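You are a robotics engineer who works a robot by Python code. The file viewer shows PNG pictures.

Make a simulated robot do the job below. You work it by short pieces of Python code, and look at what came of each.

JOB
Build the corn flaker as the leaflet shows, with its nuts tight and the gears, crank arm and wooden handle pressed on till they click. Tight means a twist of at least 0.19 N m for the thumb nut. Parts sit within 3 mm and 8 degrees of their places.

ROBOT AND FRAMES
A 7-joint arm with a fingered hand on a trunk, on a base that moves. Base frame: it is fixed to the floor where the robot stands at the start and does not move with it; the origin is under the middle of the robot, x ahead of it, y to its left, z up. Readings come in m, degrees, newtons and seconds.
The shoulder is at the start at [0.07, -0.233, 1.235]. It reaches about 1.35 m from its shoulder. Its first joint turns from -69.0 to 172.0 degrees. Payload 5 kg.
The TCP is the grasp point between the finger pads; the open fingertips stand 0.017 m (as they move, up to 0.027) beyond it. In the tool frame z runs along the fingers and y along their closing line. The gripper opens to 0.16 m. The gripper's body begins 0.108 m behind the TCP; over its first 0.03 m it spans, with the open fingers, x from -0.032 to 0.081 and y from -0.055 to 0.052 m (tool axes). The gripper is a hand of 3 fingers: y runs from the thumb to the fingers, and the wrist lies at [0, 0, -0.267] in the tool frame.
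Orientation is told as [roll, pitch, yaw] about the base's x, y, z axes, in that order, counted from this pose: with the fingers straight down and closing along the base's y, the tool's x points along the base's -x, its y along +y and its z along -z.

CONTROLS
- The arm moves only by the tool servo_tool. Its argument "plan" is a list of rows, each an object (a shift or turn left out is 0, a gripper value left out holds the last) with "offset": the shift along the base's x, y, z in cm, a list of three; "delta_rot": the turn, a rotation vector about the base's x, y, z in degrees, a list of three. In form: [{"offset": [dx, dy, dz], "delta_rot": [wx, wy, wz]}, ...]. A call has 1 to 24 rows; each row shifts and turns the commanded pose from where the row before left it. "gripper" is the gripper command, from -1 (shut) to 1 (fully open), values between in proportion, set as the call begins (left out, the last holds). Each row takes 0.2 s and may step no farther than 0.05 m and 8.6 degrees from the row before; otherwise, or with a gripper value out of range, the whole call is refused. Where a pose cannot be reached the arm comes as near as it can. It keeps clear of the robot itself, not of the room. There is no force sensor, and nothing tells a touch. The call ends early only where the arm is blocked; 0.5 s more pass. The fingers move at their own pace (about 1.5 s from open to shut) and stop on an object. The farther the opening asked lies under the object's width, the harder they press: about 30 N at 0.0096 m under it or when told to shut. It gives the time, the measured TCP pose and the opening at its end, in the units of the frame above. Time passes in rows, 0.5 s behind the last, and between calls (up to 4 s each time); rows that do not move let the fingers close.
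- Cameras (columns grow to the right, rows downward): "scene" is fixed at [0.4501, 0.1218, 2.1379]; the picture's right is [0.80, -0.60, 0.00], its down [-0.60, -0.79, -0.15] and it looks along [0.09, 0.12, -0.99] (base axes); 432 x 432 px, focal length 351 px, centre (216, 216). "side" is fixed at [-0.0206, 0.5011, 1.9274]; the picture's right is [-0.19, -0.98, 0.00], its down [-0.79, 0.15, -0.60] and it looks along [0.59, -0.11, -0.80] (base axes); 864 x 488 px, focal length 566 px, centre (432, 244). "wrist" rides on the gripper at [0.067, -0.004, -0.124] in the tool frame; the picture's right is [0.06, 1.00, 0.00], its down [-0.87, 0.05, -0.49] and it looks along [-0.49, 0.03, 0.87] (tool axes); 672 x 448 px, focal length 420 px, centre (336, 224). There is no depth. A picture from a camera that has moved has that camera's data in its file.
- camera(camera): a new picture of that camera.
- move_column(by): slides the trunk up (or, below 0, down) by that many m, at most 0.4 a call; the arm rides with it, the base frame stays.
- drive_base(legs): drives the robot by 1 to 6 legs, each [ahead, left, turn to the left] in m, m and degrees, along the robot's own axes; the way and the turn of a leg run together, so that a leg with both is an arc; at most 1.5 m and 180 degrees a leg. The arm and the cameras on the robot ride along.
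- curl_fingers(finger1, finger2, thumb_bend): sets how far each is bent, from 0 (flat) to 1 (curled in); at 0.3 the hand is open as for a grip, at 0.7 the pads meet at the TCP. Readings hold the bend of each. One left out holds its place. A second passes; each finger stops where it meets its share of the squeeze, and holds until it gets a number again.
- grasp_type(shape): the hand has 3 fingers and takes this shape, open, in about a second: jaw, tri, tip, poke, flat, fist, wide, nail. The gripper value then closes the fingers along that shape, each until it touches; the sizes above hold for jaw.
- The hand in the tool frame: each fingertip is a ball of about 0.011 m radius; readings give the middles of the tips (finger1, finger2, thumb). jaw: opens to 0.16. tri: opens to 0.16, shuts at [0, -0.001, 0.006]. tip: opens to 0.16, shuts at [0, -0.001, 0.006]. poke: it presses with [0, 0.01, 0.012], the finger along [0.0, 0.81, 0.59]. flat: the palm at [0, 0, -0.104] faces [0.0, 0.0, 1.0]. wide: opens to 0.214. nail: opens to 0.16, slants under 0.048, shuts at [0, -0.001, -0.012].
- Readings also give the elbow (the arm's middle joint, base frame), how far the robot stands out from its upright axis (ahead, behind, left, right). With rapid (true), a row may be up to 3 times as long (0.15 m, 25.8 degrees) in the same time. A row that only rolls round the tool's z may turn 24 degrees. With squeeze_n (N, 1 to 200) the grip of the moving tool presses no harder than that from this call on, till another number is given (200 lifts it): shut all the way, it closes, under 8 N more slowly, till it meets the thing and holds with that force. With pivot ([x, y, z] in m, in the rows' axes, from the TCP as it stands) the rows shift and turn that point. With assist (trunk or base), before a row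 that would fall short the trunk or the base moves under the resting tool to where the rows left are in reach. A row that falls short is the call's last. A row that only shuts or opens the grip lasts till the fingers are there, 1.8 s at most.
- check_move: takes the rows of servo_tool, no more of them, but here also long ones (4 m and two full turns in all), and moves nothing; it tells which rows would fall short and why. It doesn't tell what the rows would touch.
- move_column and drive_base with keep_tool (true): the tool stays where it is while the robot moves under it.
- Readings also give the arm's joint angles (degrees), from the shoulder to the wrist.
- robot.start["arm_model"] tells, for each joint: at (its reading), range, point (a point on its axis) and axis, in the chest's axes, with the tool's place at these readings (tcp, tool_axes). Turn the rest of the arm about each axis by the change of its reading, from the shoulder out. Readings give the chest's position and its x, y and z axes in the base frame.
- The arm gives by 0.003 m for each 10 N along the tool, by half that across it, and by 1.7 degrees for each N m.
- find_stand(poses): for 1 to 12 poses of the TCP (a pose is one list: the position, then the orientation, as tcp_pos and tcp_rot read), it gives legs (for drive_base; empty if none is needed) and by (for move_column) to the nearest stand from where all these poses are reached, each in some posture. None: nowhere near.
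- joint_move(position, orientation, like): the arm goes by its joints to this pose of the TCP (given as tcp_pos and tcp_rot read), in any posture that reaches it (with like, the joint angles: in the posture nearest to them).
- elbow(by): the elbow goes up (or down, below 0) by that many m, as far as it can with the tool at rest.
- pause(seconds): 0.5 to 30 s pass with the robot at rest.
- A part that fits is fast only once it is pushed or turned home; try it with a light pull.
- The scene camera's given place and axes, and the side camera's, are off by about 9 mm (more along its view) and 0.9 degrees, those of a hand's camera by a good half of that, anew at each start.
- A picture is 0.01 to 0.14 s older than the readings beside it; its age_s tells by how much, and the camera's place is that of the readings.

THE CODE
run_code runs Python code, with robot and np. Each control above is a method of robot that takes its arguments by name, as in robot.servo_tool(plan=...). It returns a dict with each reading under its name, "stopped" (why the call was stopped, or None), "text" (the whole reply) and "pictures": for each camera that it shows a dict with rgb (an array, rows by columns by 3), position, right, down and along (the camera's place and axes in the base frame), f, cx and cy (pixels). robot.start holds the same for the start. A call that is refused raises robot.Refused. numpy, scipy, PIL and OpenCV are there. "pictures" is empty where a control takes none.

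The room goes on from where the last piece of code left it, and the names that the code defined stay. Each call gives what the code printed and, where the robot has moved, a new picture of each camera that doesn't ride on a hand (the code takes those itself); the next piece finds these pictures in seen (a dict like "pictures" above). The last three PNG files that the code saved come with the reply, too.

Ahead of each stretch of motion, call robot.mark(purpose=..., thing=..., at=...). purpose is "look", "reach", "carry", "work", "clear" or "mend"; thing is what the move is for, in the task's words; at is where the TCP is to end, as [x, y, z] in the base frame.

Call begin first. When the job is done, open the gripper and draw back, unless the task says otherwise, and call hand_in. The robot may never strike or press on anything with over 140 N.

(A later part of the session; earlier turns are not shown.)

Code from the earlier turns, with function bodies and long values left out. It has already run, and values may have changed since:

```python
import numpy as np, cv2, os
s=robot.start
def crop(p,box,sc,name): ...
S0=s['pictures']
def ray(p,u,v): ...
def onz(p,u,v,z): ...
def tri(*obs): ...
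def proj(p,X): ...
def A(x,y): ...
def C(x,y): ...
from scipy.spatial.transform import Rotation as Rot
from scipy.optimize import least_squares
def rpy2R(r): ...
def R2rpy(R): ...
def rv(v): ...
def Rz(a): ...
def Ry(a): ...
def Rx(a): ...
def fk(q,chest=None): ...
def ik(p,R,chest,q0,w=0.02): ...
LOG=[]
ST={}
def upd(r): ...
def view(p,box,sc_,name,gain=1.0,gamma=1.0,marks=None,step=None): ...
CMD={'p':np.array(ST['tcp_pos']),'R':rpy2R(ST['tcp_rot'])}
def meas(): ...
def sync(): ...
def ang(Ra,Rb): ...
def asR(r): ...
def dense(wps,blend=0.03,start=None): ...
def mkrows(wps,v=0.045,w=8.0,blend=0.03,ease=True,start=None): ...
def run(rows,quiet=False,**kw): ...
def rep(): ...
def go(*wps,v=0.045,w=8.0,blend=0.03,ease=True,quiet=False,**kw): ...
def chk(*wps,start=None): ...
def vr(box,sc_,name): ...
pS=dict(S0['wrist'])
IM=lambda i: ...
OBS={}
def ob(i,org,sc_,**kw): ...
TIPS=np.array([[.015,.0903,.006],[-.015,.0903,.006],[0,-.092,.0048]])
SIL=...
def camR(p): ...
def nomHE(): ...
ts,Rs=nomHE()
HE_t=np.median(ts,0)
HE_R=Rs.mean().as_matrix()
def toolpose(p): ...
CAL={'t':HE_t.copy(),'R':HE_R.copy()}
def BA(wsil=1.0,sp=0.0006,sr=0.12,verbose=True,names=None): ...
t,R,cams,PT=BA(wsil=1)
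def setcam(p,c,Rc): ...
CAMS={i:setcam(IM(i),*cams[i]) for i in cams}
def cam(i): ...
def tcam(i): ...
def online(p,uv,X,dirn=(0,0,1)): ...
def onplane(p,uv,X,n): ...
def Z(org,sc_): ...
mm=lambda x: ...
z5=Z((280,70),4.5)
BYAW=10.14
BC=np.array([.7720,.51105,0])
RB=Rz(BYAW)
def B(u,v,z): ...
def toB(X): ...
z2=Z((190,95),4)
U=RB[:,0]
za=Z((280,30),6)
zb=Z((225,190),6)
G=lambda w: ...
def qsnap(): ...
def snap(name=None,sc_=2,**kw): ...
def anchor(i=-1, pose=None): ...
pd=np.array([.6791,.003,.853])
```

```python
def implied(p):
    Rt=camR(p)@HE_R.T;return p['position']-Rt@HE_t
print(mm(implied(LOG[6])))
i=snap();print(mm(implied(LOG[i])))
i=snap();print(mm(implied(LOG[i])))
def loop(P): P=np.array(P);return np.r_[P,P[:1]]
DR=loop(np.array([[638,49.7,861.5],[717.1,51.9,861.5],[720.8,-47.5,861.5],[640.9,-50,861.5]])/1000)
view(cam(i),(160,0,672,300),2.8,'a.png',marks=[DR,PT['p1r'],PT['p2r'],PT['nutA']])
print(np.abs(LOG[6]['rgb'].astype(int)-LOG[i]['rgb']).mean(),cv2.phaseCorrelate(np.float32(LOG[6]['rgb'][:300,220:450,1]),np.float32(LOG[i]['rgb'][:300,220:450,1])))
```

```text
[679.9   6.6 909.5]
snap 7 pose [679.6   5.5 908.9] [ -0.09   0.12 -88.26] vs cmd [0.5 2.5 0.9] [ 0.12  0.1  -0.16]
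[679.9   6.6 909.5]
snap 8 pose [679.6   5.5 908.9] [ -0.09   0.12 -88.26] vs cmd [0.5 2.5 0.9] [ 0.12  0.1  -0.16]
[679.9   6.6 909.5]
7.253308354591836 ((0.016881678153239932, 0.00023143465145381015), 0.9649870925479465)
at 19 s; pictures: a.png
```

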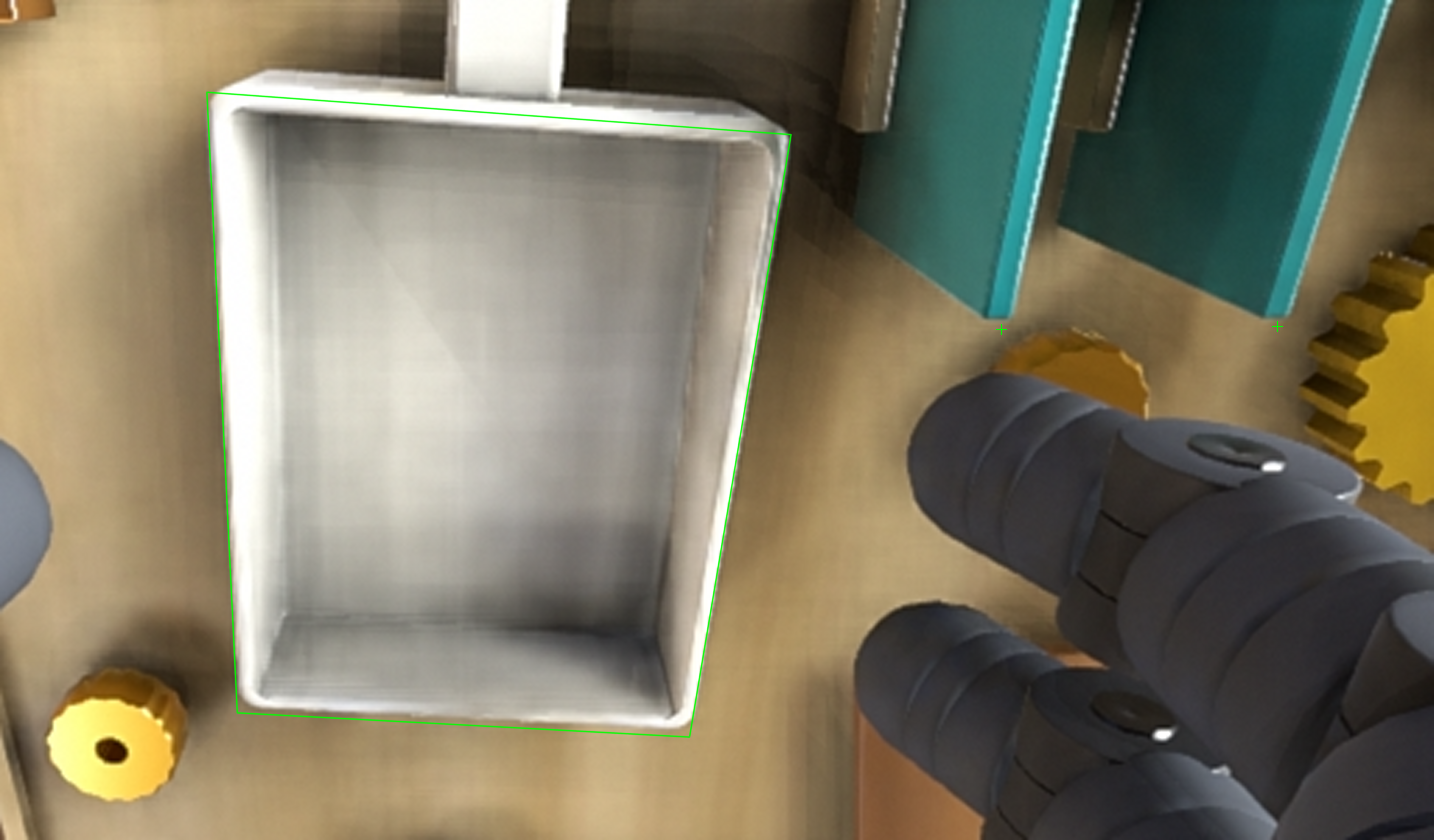

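```python
def loc(i,pairs,sp=0.7,sr=0.12,spx=0.4,store=True,prior=None,verbose=True):
    # pairs: list of (X, uv) ; tool pose from known points, with the readings as prior
    p0,Ra=prior if prior is not None else toolpose(IM(i))
    X=np.array([a for a,b in pairs]);uv=np.array([b for a,b in pairs])
    def f(x,raw=False):
        Rt=rv(x[3:])@Ra;c=p0+x[:3]/1000+Rt@CAL['t'];d=(X-c)@(Rt@CAL['R'])
        e=np.array([336,224])+420*d[:,:2]/d[:,2:]-uv
        return e if raw else np.r_[e.ravel()/spx,x[:3]/sp,x[3:]/sr]
    r=least_squares(f,np.zeros(6),loss='soft_l1',f_scale=2);x=r.x
    pt=p0+x[:3]/1000;Rt=rv(x[3:])@Ra
    if verbose: print('loc',i,'corr',np.round(x,2),'res',np.round(f(x,True),1).tolist())
    if store: CAMS[i]=setcam(IM(i),pt+Rt@CAL['t'],Rt@CAL['R']);POSE[i]=(pt,Rt)
    return pt,Rt
POSE={}
za=Z((160,0),2.8)
anchor(pose=loc(8,[(PT['p1r'],za(998,318)),(PT['p2r'],za(1276,317)),(PT['nutA'],(631/2,665/2)),(PT['barR_n'],(1093/2,877/2)),(PT['lid2'],(933/2,772/2))]))
print(mm(CMD['p']))
go((pd,-88.1),v=0.025)
def grip(w,n=None,rows=1):
    kw={'gripper':G(w)}
    if n: kw['squeeze_n']=n
    r=run([{'offset':[0,0,0]}]*rows,quiet=True,**kw);rep();print('tips',mm(ST['fingertips']).tolist(),ST['bend']);return r
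grip(0,15)
i=snap('a.png')
```

```text
loc 8 corr [-0.08 -0.7   1.44 -0.07  0.14 -0.18] res [[0.6, 0.4], [-0.3, -0.4], [-0.6, 0.6], [-0.8, 0.4], [1.0, -0.7]]
[679.5   4.8 910.3]
t 20.5 tcp [0.6803 0.0029 0.8521] [0.2, 0.0, -87.9] err mm [ 1.2 -0.1 -0.9] deg [ 0.01 -0.2   0.2 ] w 0.0976 q [115.3, 51.0, -128.0, 115.0, -67.4, 6.4, 148.1]
t 22.0 tcp [0.6804 0.0028 0.8524] [0.3, 0.1, -87.9] err mm [ 1.3 -0.2 -0.6] deg [ 0.11 -0.3   0.2 ] w 0.0749 q [115.3, 51.0, -128.0, 115.0, -67.4, 6.3, 148.1]
tips [[14.6, 46.7, 7.0], [-14.9, 46.4, 7.6], [0.4, -50.9, 4.4]] [0.52, 0.52, 0.5]
snap 9 pose [680.2   2.7 852.2] [  0.31   0.08 -87.93] vs cmd [ 1.1 -0.3 -0.8] [ 0.09 -0.31  0.17]
at 22 s; pictures: scene, side, a.png
```

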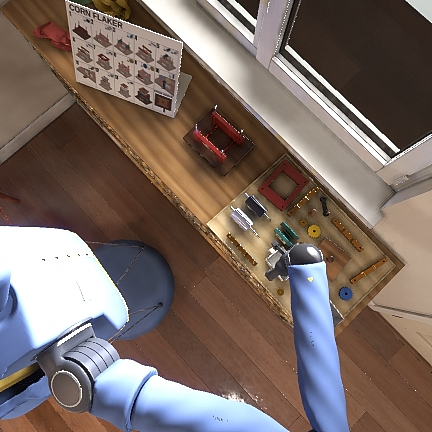

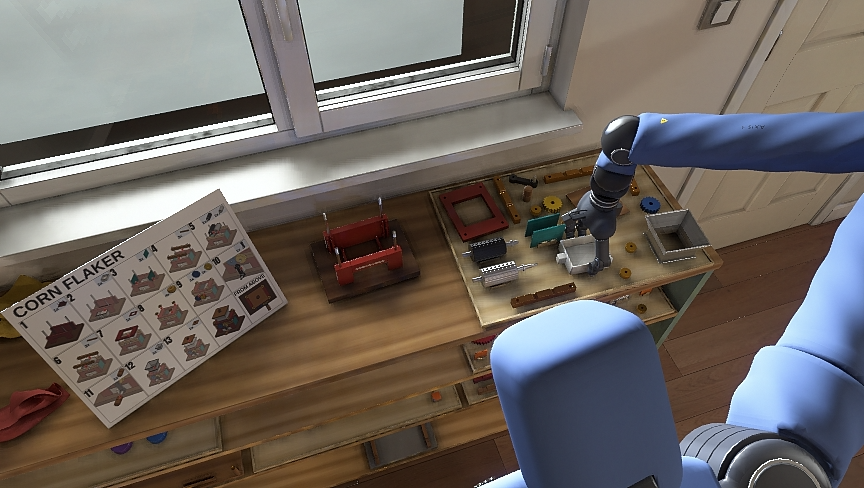

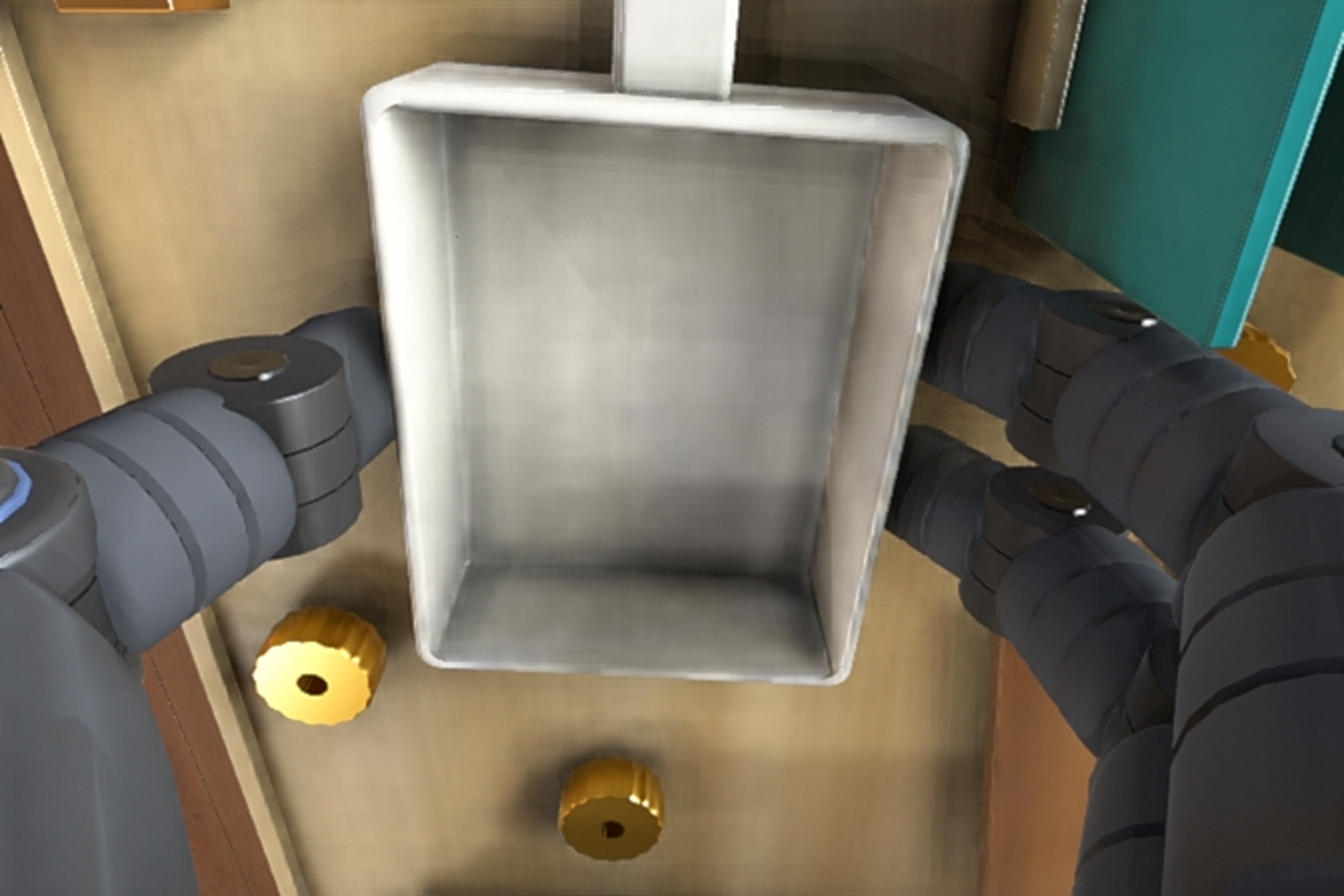

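```python
anchor(9)
pre=B(-124,0,872)
robot.mark(purpose='carry',thing='drawer',at=B(-88,0,863).tolist())
go(([.6795,.001,.935],-88),([.65,.30,.94],-20),(B(-135,0,915),BYAW),(pre,BYAW),blend=0.04)
i=snap()
def box(c,h,R=np.eye(3)):
    c=np.array(c);S=np.array([[-1,-1,-1],[1,-1,-1],[1,1,-1],[-1,1,-1],[-1,-1,-1],[-1,-1,1],[1,-1,1],[1,-1,-1],[1,-1,1],[1,1,1],[1,1,-1],[1,1,1],[-1,1,1],[-1,1,-1],[-1,1,1],[-1,-1,1]])
    return c+(S*np.array(h))@R.T
FW=[np.array([B(-57.5,v,z) for v,z in [(-76,840.4),(-76,902.5),(76,902.5),(76,840.4),(41.3,840.4),(41.3,874.7),(-41.3,874.7),(-41.3,840.4),(-76,840.4)]])]
view(cam(i),(0,0,672,448),2.2,'a.png',marks=FW)
```

```text
t 26.6 tcp [0.6474 0.4885 0.8717] [0.0, -0.2, 10.3] err mm [-2.5 -0.7 -0.3] deg [ 0.04 -0.2   0.16] w 0.074 q [112.2, 4.6, -117.3, 106.5, -59.7, 13.9, 90.3]
snap 10 pose [647.3 487.5 872.3] [ 0.07 -0.16 10.26] vs cmd [-2.7 -1.7  0.3] [ 0.1  -0.14  0.12]
at 27 s; pictures: scene, side, a.png
```

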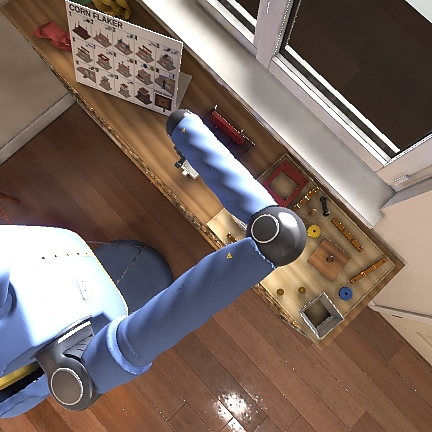

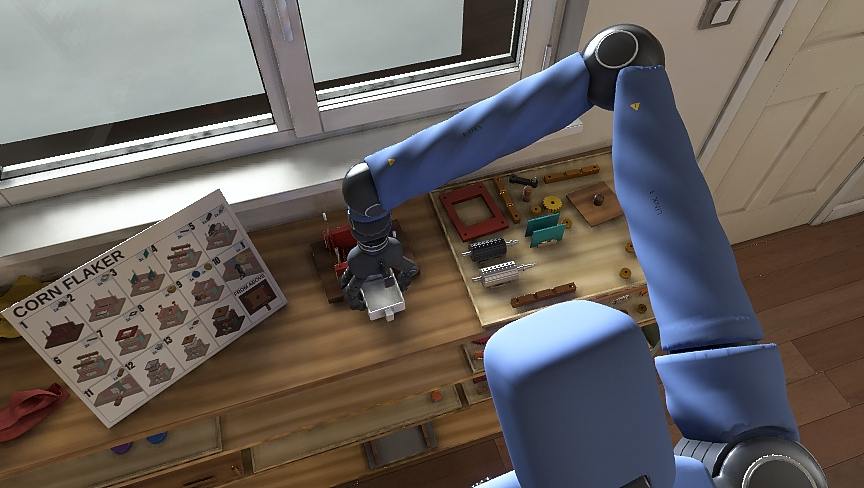

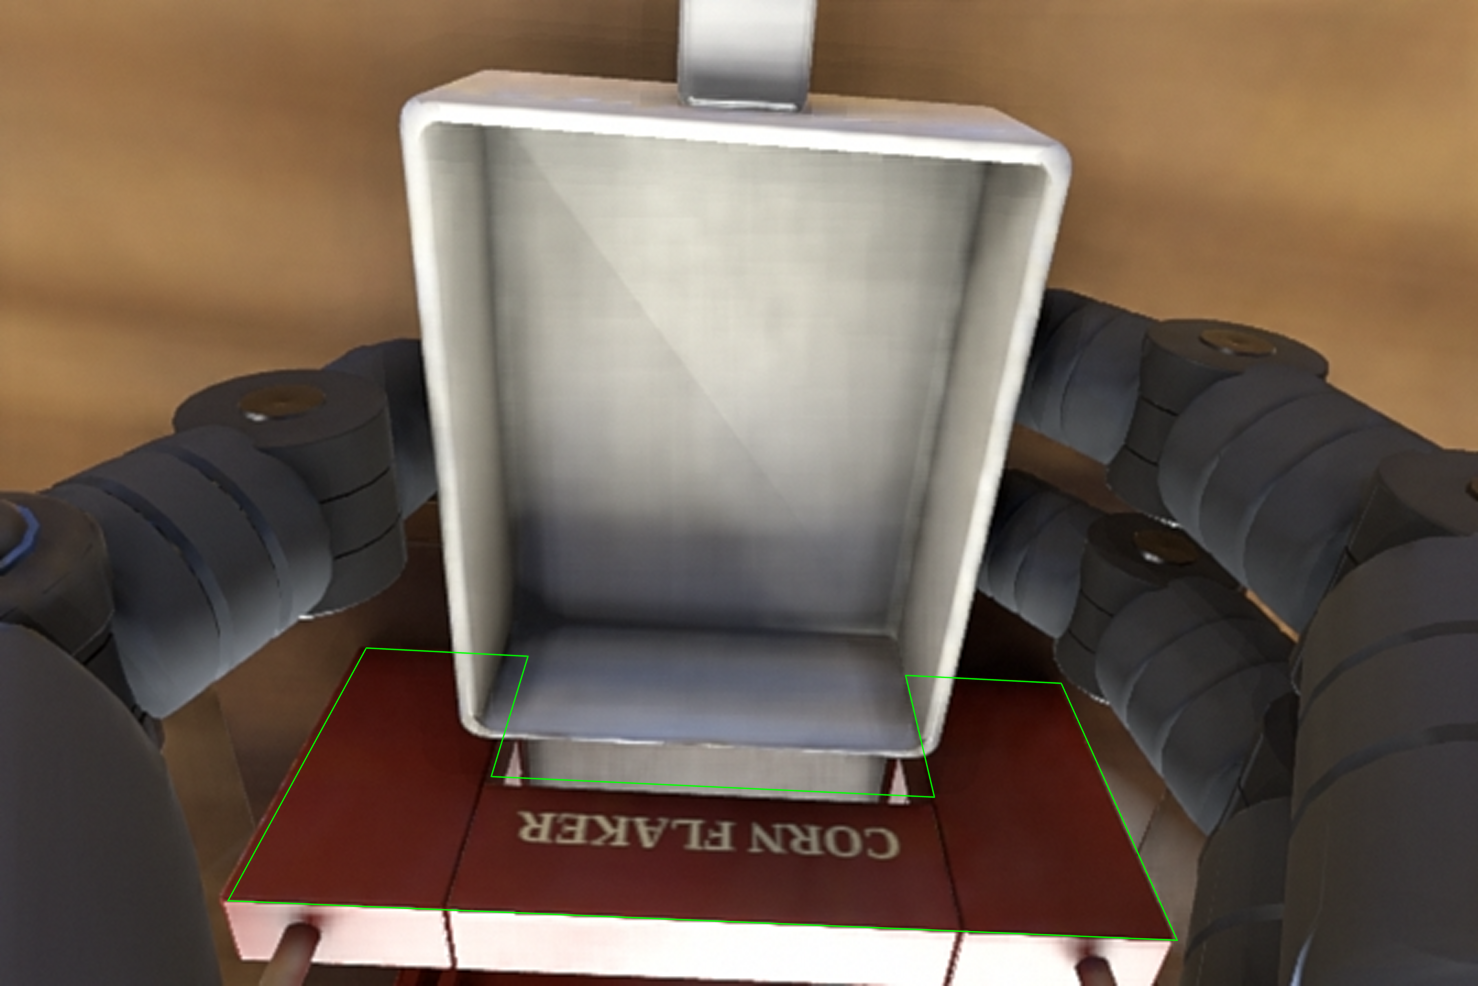

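```python
za=Z((0,0),2.2)
pt,Rt=loc(10,[(B(-57.5,-76,902.5),za(223,901)),(B(-57.5,76,902.5),za(1176,940)),(B(-57.5,-41,902.5),za(447,910)),(B(-57.5,41,902.5),za(962,931)),(B(-42.5,-41,902.5),za(454,969)),(B(-42.5,-76,902.5),za(241,961))])
print(toB(pt),R2rpy(Rt))
print([toB(onplane(cam(10),za(*xy),B(-57.5,0,0),U)) for xy in [(486,783),(931,804)]])
def fitobj(p,pairs,X0,Rob,sp=3,sr=3,spx=0.5,verbose=True):
    # pose of a rigid model; p is a camera (or pairs carry their own), sp in mm and sr in degrees may be vectors
    def f(x,raw=False):
        Ro=rv(x[3:])@Rob;e=np.array([proj(a[2] if len(a)>2 else p,X0+x[:3]/1000+Ro@(np.array(a[0])/1000))-a[1] for a in pairs])
        return e if raw else np.r_[e.ravel()/spx,x[:3]/sp,x[3:]/sr]
    x=least_squares(f,np.zeros(6),loss='soft_l1',f_scale=2).x
    if verbose: print('fit corr',np.round(x,2),'res',np.round(f(x,True),1).tolist())
    return X0+x[:3]/1000,rv(x[3:])@Rob
Xd,Rd=fitobj(cam(10),[((-49.5,-39.7,31.5),za(399,102)),((-49.5,39.7,31.5),za(1075,143)),((49.5,-39.7,31.5),za(465,735)),((49.5,39.7,31.5),za(936,759)),((-49.5,-39.7,0),za(482,69)),((-49.5,39.7,0),za(992,106))],pt+RB@[.002,0,-.022],RB,sp=np.array([3,3,1]),sr=1.5)
print(toB(Xd),Rot.from_matrix(RB.T@Rd).as_rotvec(degrees=True))
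```

```text
loc 10 corr [ 0.41  0.75 -0.38  0.01  0.06 -0.03] res [[-0.5, 0.1], [-0.1, 0.0], [0.2, 0.1], [-0.1, 0.1], [0.7, -0.1], [0.0, -0.3]]
[-126.4   -0.5  872. ] [ 0.096  -0.1035 10.2211]
[array([-57.5, -41.1, 876.3]), array([-57.5,  40.8, 876.5])]
fit corr [ 0.46 -1.51  0.19  0.39 -0.6   0.11] res [[-0.1, -2.4], [-0.2, -0.0], [0.6, -0.2], [-0.0, -0.6], [-5.9, 2.1], [7.1, 2.2]]
[-124.2   -2.1  850.2] [ 0.2796 -0.6563  0.1143]
at 27 s; pictures: none, as the robot has not moved
```

```python
anchor(pose=(pt,Rt))
Rw=rpy2R([0,0,BYAW])
go((B(-119,1.6,863.8),Rw),(B(-112,1.6,863.8),Rw),v=0.012,blend=0.003,quiet=True)
go((B(-88,1.6,863.4),Rw),v=0.012)
i=snap();view(cam(i),(0,0,672,448),2.2,'a.png',marks=FW)
```

```text
t 28.6 tcp [0.6862 0.4963 0.8629] [0.0, -0.1, 10.3] err mm [ 1.1 -0.8 -0.5] deg [ 0.02 -0.1   0.16] w 0.074 q [111.4, 3.1, -118.8, 100.7, -59.3, 15.7, 86.4]
snap 11 pose [686.2 496.3 863.2] [ 0.02 -0.13 10.31] vs cmd [ 1.1 -0.8 -0.2] [ 0.04 -0.13  0.17]
at 29 s; pictures: scene, side, a.png
```

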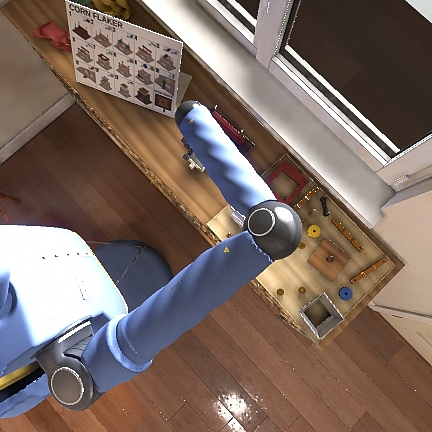

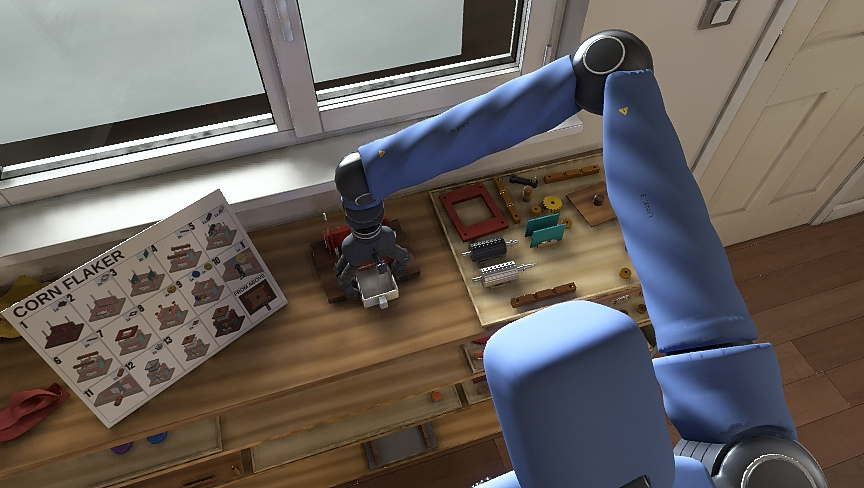

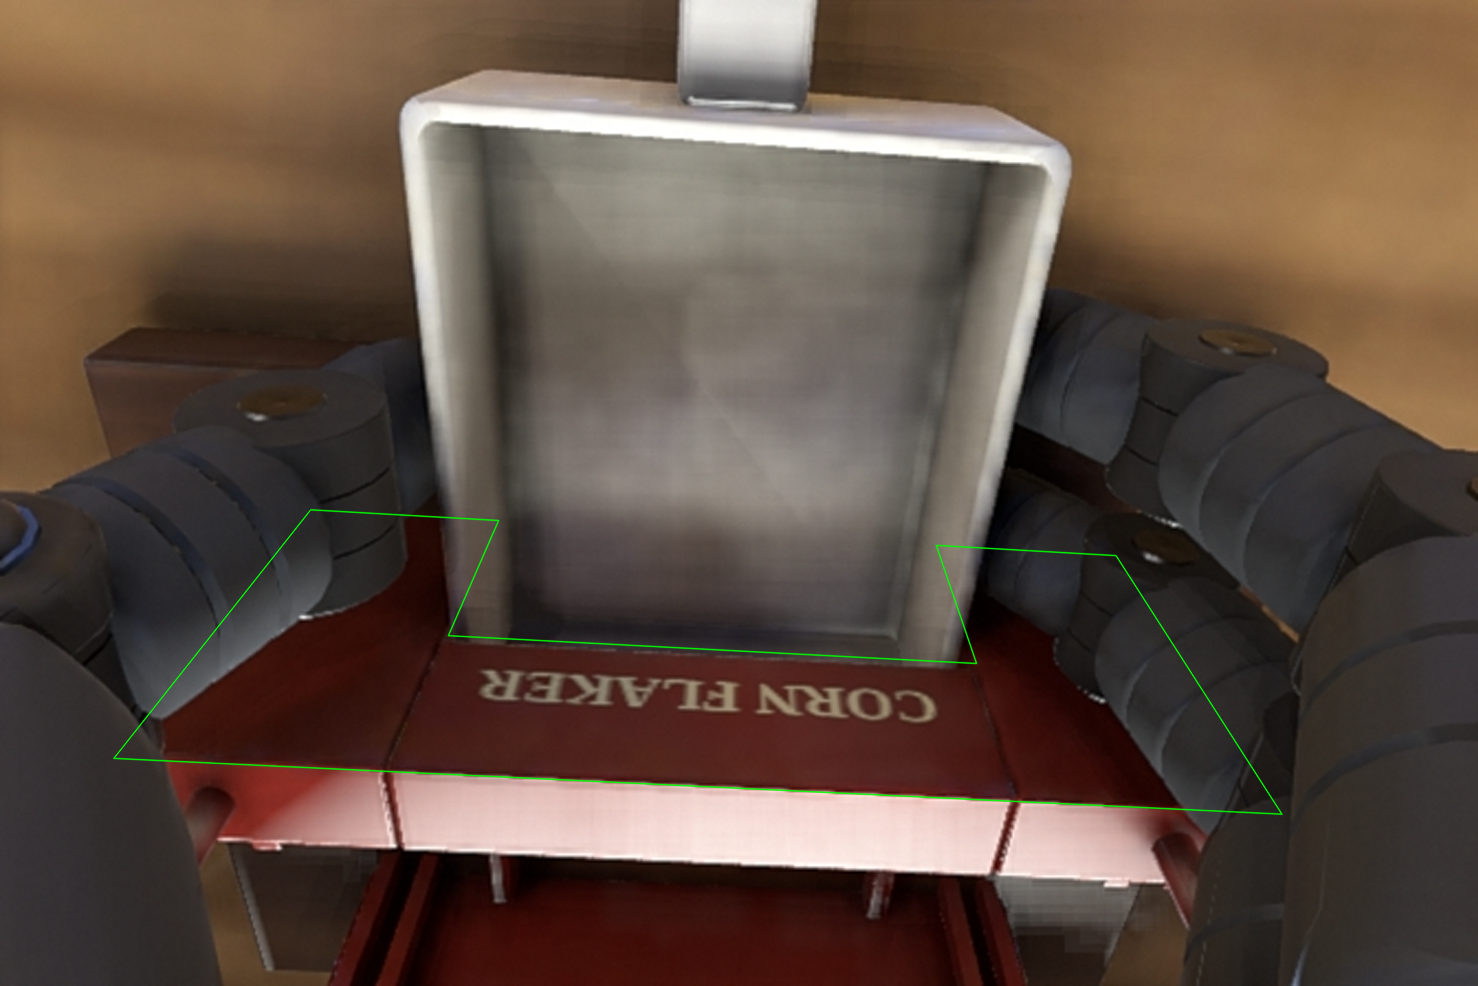

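```python
z0=Z((300,0),4)
k1=tri((cam(5),*z5(338,397)),(cam(0),*z0(709,195)));k2=tri((cam(5),*z5(449,402)),(cam(0),*z0(696,277)));print(k1,k2)
KL=((k1[0]+k2[0])/2-np.array([.67755,.0508,0]))@(Rz(91.9)[:,0])*1000;print('knob length',KL)
anchor(11)
robot.mark(purpose='work',thing='drawer',at=B(-57.5-KL-25,-19,859).tolist())
grip(.093)
go((B(-135-KL-31,0,861),Rw))
go((B(-135-KL-31,-19,859),Rw),gripper=G(.02),v=0.008)
i=snap('a.png');print(ST['fingertips'])
```

```text
(array([0.6694, 0.0684, 0.8558]), [0.0001, 0.0001]) (array([0.6843, 0.0693, 0.8559]), [0.0003, 0.0003])
knob length 18.043456878792714
t 29.8 tcp [0.6865 0.4958 0.863 ] [0.0, -0.2, 10.3] err mm [ 0.3 -0.5 -0.2] deg [-0.   -0.07 -0.01] w 0.0921 q [111.4, 3.2, -118.8, 100.8, -59.2, 15.6, 86.4]
tips [[15.0, 56.8, 5.7], [-15.6, 56.8, 6.1], [0.5, -59.4, 5.5]] [0.47, 0.47, 0.47]
t 31.1 tcp [0.5906 0.4803 0.8616] [-0.2, 0.1, 10.2] err mm [-0.2  1.7  0.6] deg [-0.21  0.06  0.06] w 0.0921 q [111.8, 4.8, -116.4, 113.4, -59.7, 10.6, 96.3]
t 32.3 tcp [0.5951 0.4617 0.8588] [0.0, 0.2, 9.9] err mm [ 0.9  1.8 -0.2] deg [-0.03  0.2  -0.24] w 0.0301 q [112.1, 6.5, -117.3, 114.4, -59.1, 10.4, 95.7]
snap 12 pose [594.3 461.6 858.8] [-0.05  0.21  9.83] vs cmd [ 0.1  1.7 -0.2] [-0.08  0.2  -0.31]
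[[0.016, 0.026, 0.0058], [-0.0151, 0.0263, 0.0062], [0.0001, -0.0267, 0.0045]]
at 33 s; pictures: scene, side, a.png
```

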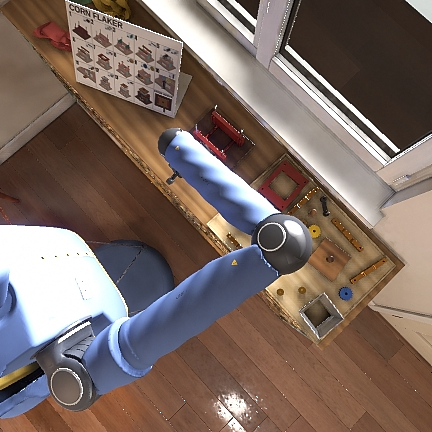

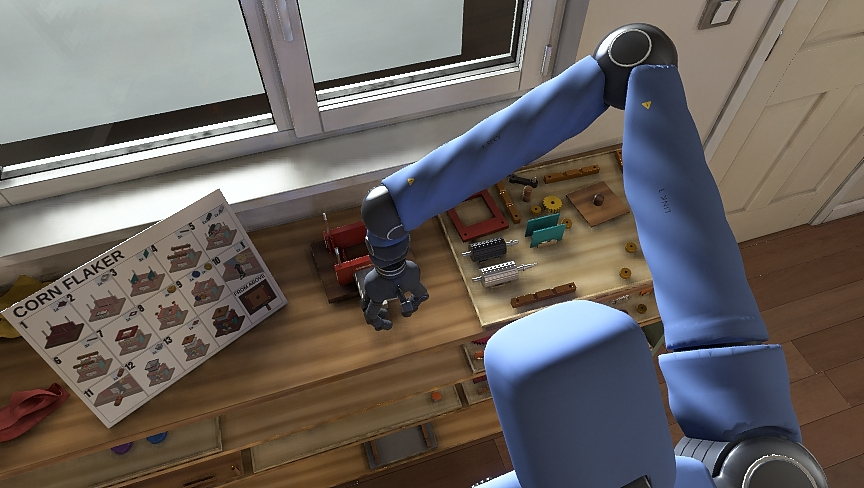

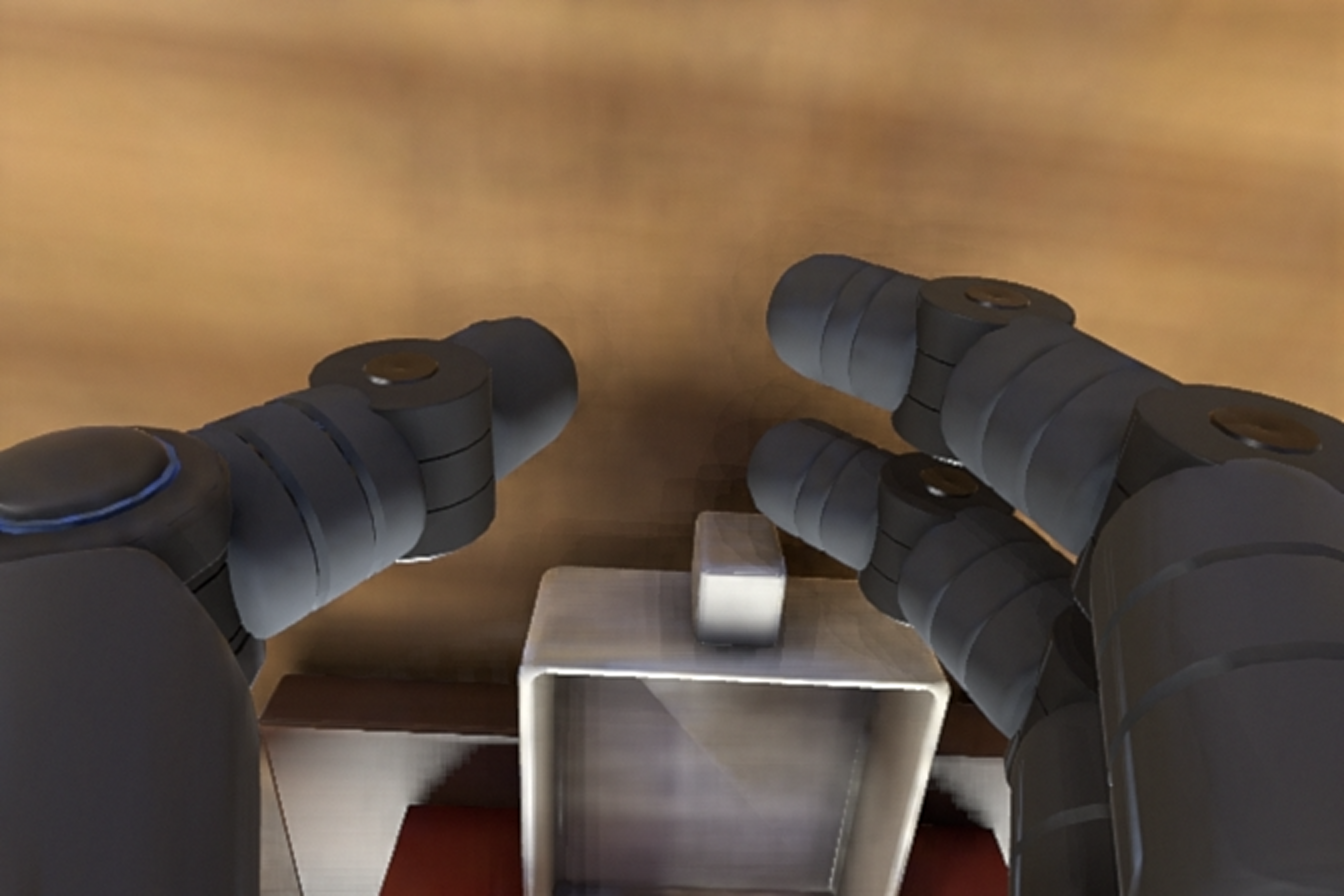

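```python
anchor(12)
go((B(-178,-21,859),Rw),(B(-103,-21,860),Rw),v=0.02,blend=0.004)
i=snap();print(toB(toolpose(LOG[i])[0]),ST['fingertips'])
view(cam(i),(0,0,672,448),2.2,'a.png',marks=FW)
```

```text
t 34.4 tcp [0.6757 0.472  0.8614] [0.0, -0.1, 10.3] err mm [ 1.4 -0.2  1.4] deg [ 0.02 -0.1   0.16] w 0.0204 q [111.4, 5.5, -119.0, 104.0, -59.3, 14.1, 86.7]
snap 13 pose [675.5 471.8 861.2] [ 0.02 -0.08 10.33] vs cmd [ 1.2 -0.4  1.2] [ 0.03 -0.07  0.19]
[-101.9  -21.7  861.2] [[0.0153, 0.0207, 0.0058], [-0.0156, 0.021, 0.0057], [0.0002, -0.0214, 0.0053]]
at 34 s; pictures: scene, side, a.png
```

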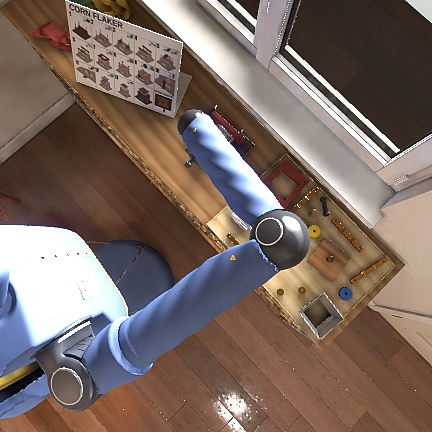

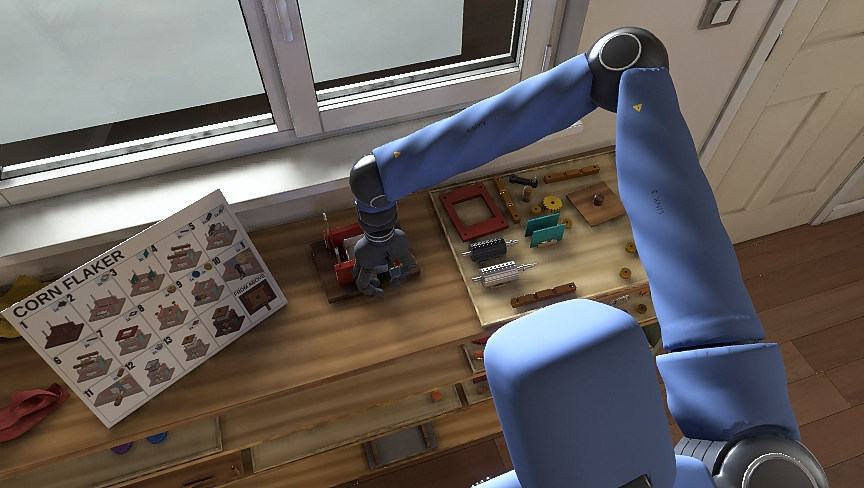

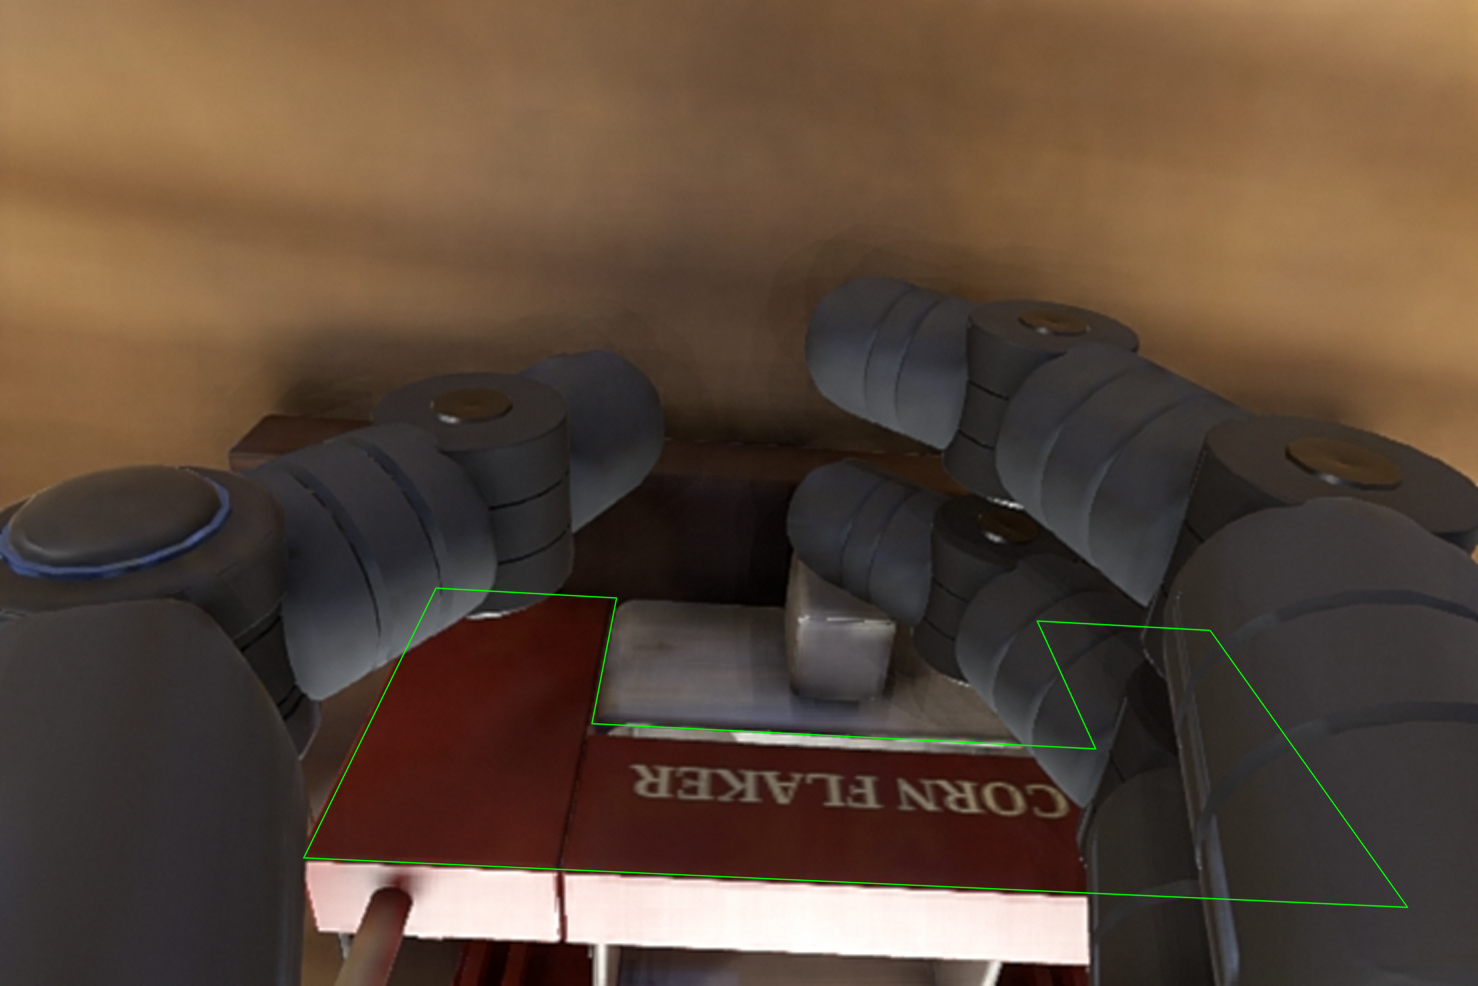

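```python
X=np.array([1.,0,0])
tc=tcam(13);za=Z((0,0),2.2)
for x in(.027,.028,.029):
    print('f1',x,mm(onplane(tc,za(1053,322),[x,0,0],X)),mm(onplane(tc,za(1343,462),[x+.001,0,0],X)),'f2',mm(onplane(tc,za(1005,525),[x-.03,0,0],X)))
print('thumb',mm(onplane(tc,za(470,404),[.014,0,0],X)),mm(onplane(tc,za(120,520),[.016,0,0],X)))
print('knuckle radius f1',[mm(onplane(tc,za(*xy),[.028,0,0],X)) for xy in [(968,316),(1138,342)]],[mm(onplane(tc,za(*xy),[.014,0,0],X)) for xy in [(372,415),(568,412)]])
print('w74',mm(onplane(tc,za(1237,342),[.028,0,0],X)),mm(onplane(tc,za(282,401),[.014,0,0],X)))
def sph(c,r,p):
    c=np.array(c);d=c-p['position'];L=np.linalg.norm(d);d/=L;a=np.cross(d,[0.3,0.2,1]);a/=np.linalg.norm(a);b=np.cross(d,a)
    th=np.linspace(0,2*np.pi,49)[:,None];return c-d*r*r/L+r*np.sqrt(1-(r/L)**2)*(np.cos(th)*a+np.sin(th)*b)
view(tc,(150,100,560,340),3.5,'a.png',gamma=0.7,marks=[sph(c,r,tc) for c,r in zip([[.015,.0209,.0058],[-.015,.0209,.0058],[0,-.0215,.005]],[.011,.011,.012])])
```

```text
f1 0.027 [ 27.   39.  -13.3] [ 28.   53.7 -51.4] f2 [ -3.   39.1 -13.2]
f1 0.028 [ 28.   37.8 -16.4] [ 29.   52.1 -53.6] f2 [ -2.   38.5 -14.9]
f1 0.029 [ 29.   36.7 -19.5] [ 30.   50.5 -55.7] f2 [ -1.   37.9 -16.6]
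thumb [ 14.  -33.2 -19.8] [ 16.  -56.1 -53.3]
knuckle radius f1 [array([ 28. ,  27.4, -16.1]), array([ 28. ,  46.3, -21.9])] [array([ 14. , -43.6, -24.5]), array([ 14. , -20.9, -20.4])]
w74 [ 28.   59.2 -19.7] [ 14.  -55.2 -22. ]
at 34 s; pictures: a.png
```

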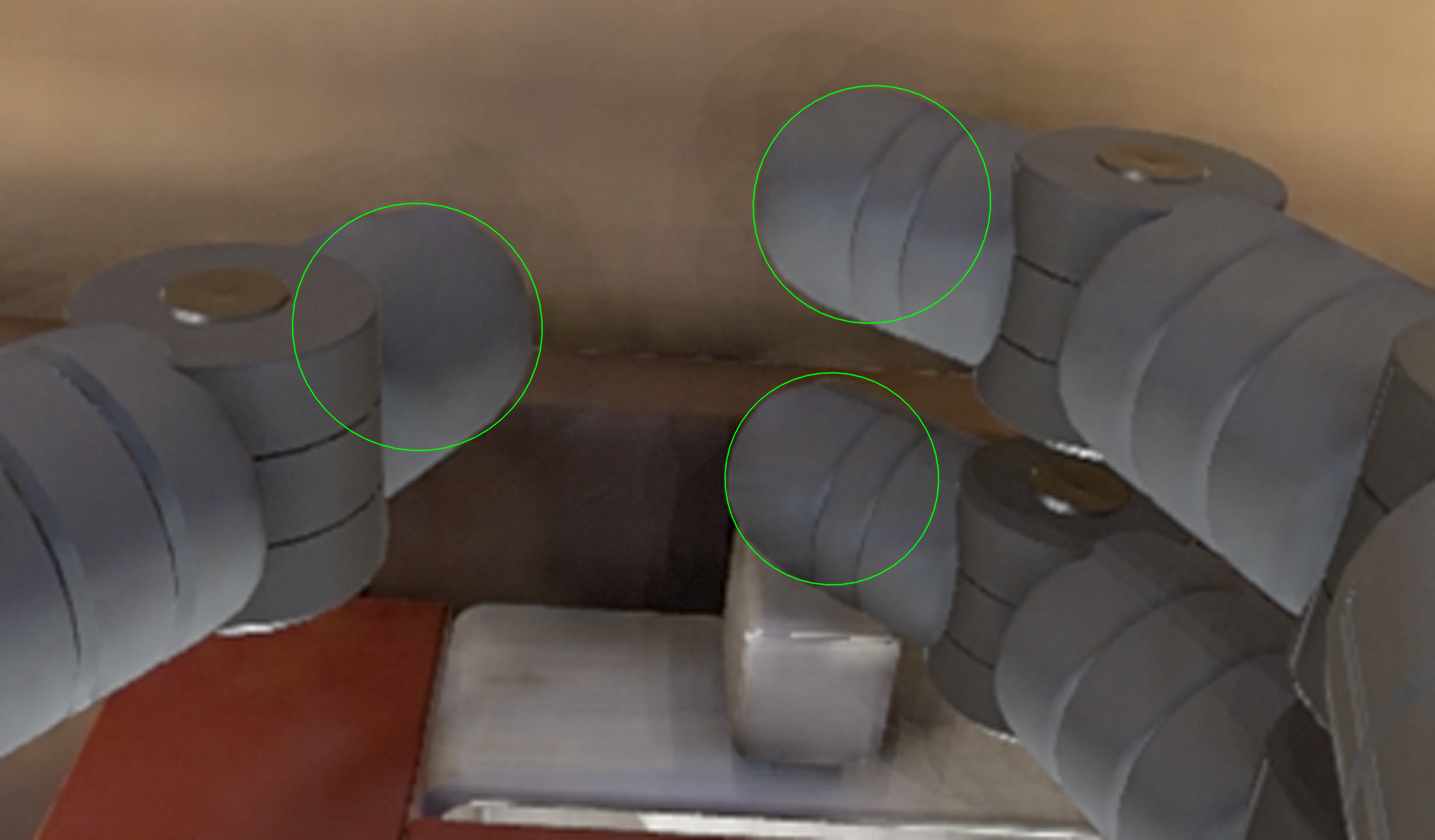

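```python
anchor(13)
p1=np.array([.7365,.0758,.890]);Y1=95.9
robot.mark(purpose='reach',thing='side panel',at=(p1+[0,0,-.001]).tolist())
go((B(-122,-25,875),Rw),(B(-135,-90,960),25),([.72,.17,.96],85),(p1+[-.001,0,.04],Y1),blend=0.03,gripper=G(.010))
i=snap();print(ST['fingertips'])
view(cam(i),(0,0,672,448),2.2,'a.png',marks=[PT[k] for k in('p1r','p1l','p2r','p2l','nutB','nutC','yellow','plNR','plNL','barM_n')])
```

```text
t 38.4 tcp [0.7349 0.0784 0.9305] [0.1, -0.2, 95.8] err mm [-0.6  2.6  0.5] deg [ 0.19  0.12 -0.1 ] w 0.0094 q [120.2, 40.9, -127.0, 109.6, -67.5, 15.6, -31.2]
snap 14 pose [736.1  78.2 930.3] [ 0.06 -0.16 95.76] vs cmd [0.6 2.4 0.3] [ 0.15  0.08 -0.14]
[[0.0154, 0.0148, 0.0063], [-0.0153, 0.0154, 0.0054], [0.0002, -0.0173, 0.0054]]
at 38 s; pictures: scene, side, a.png
```

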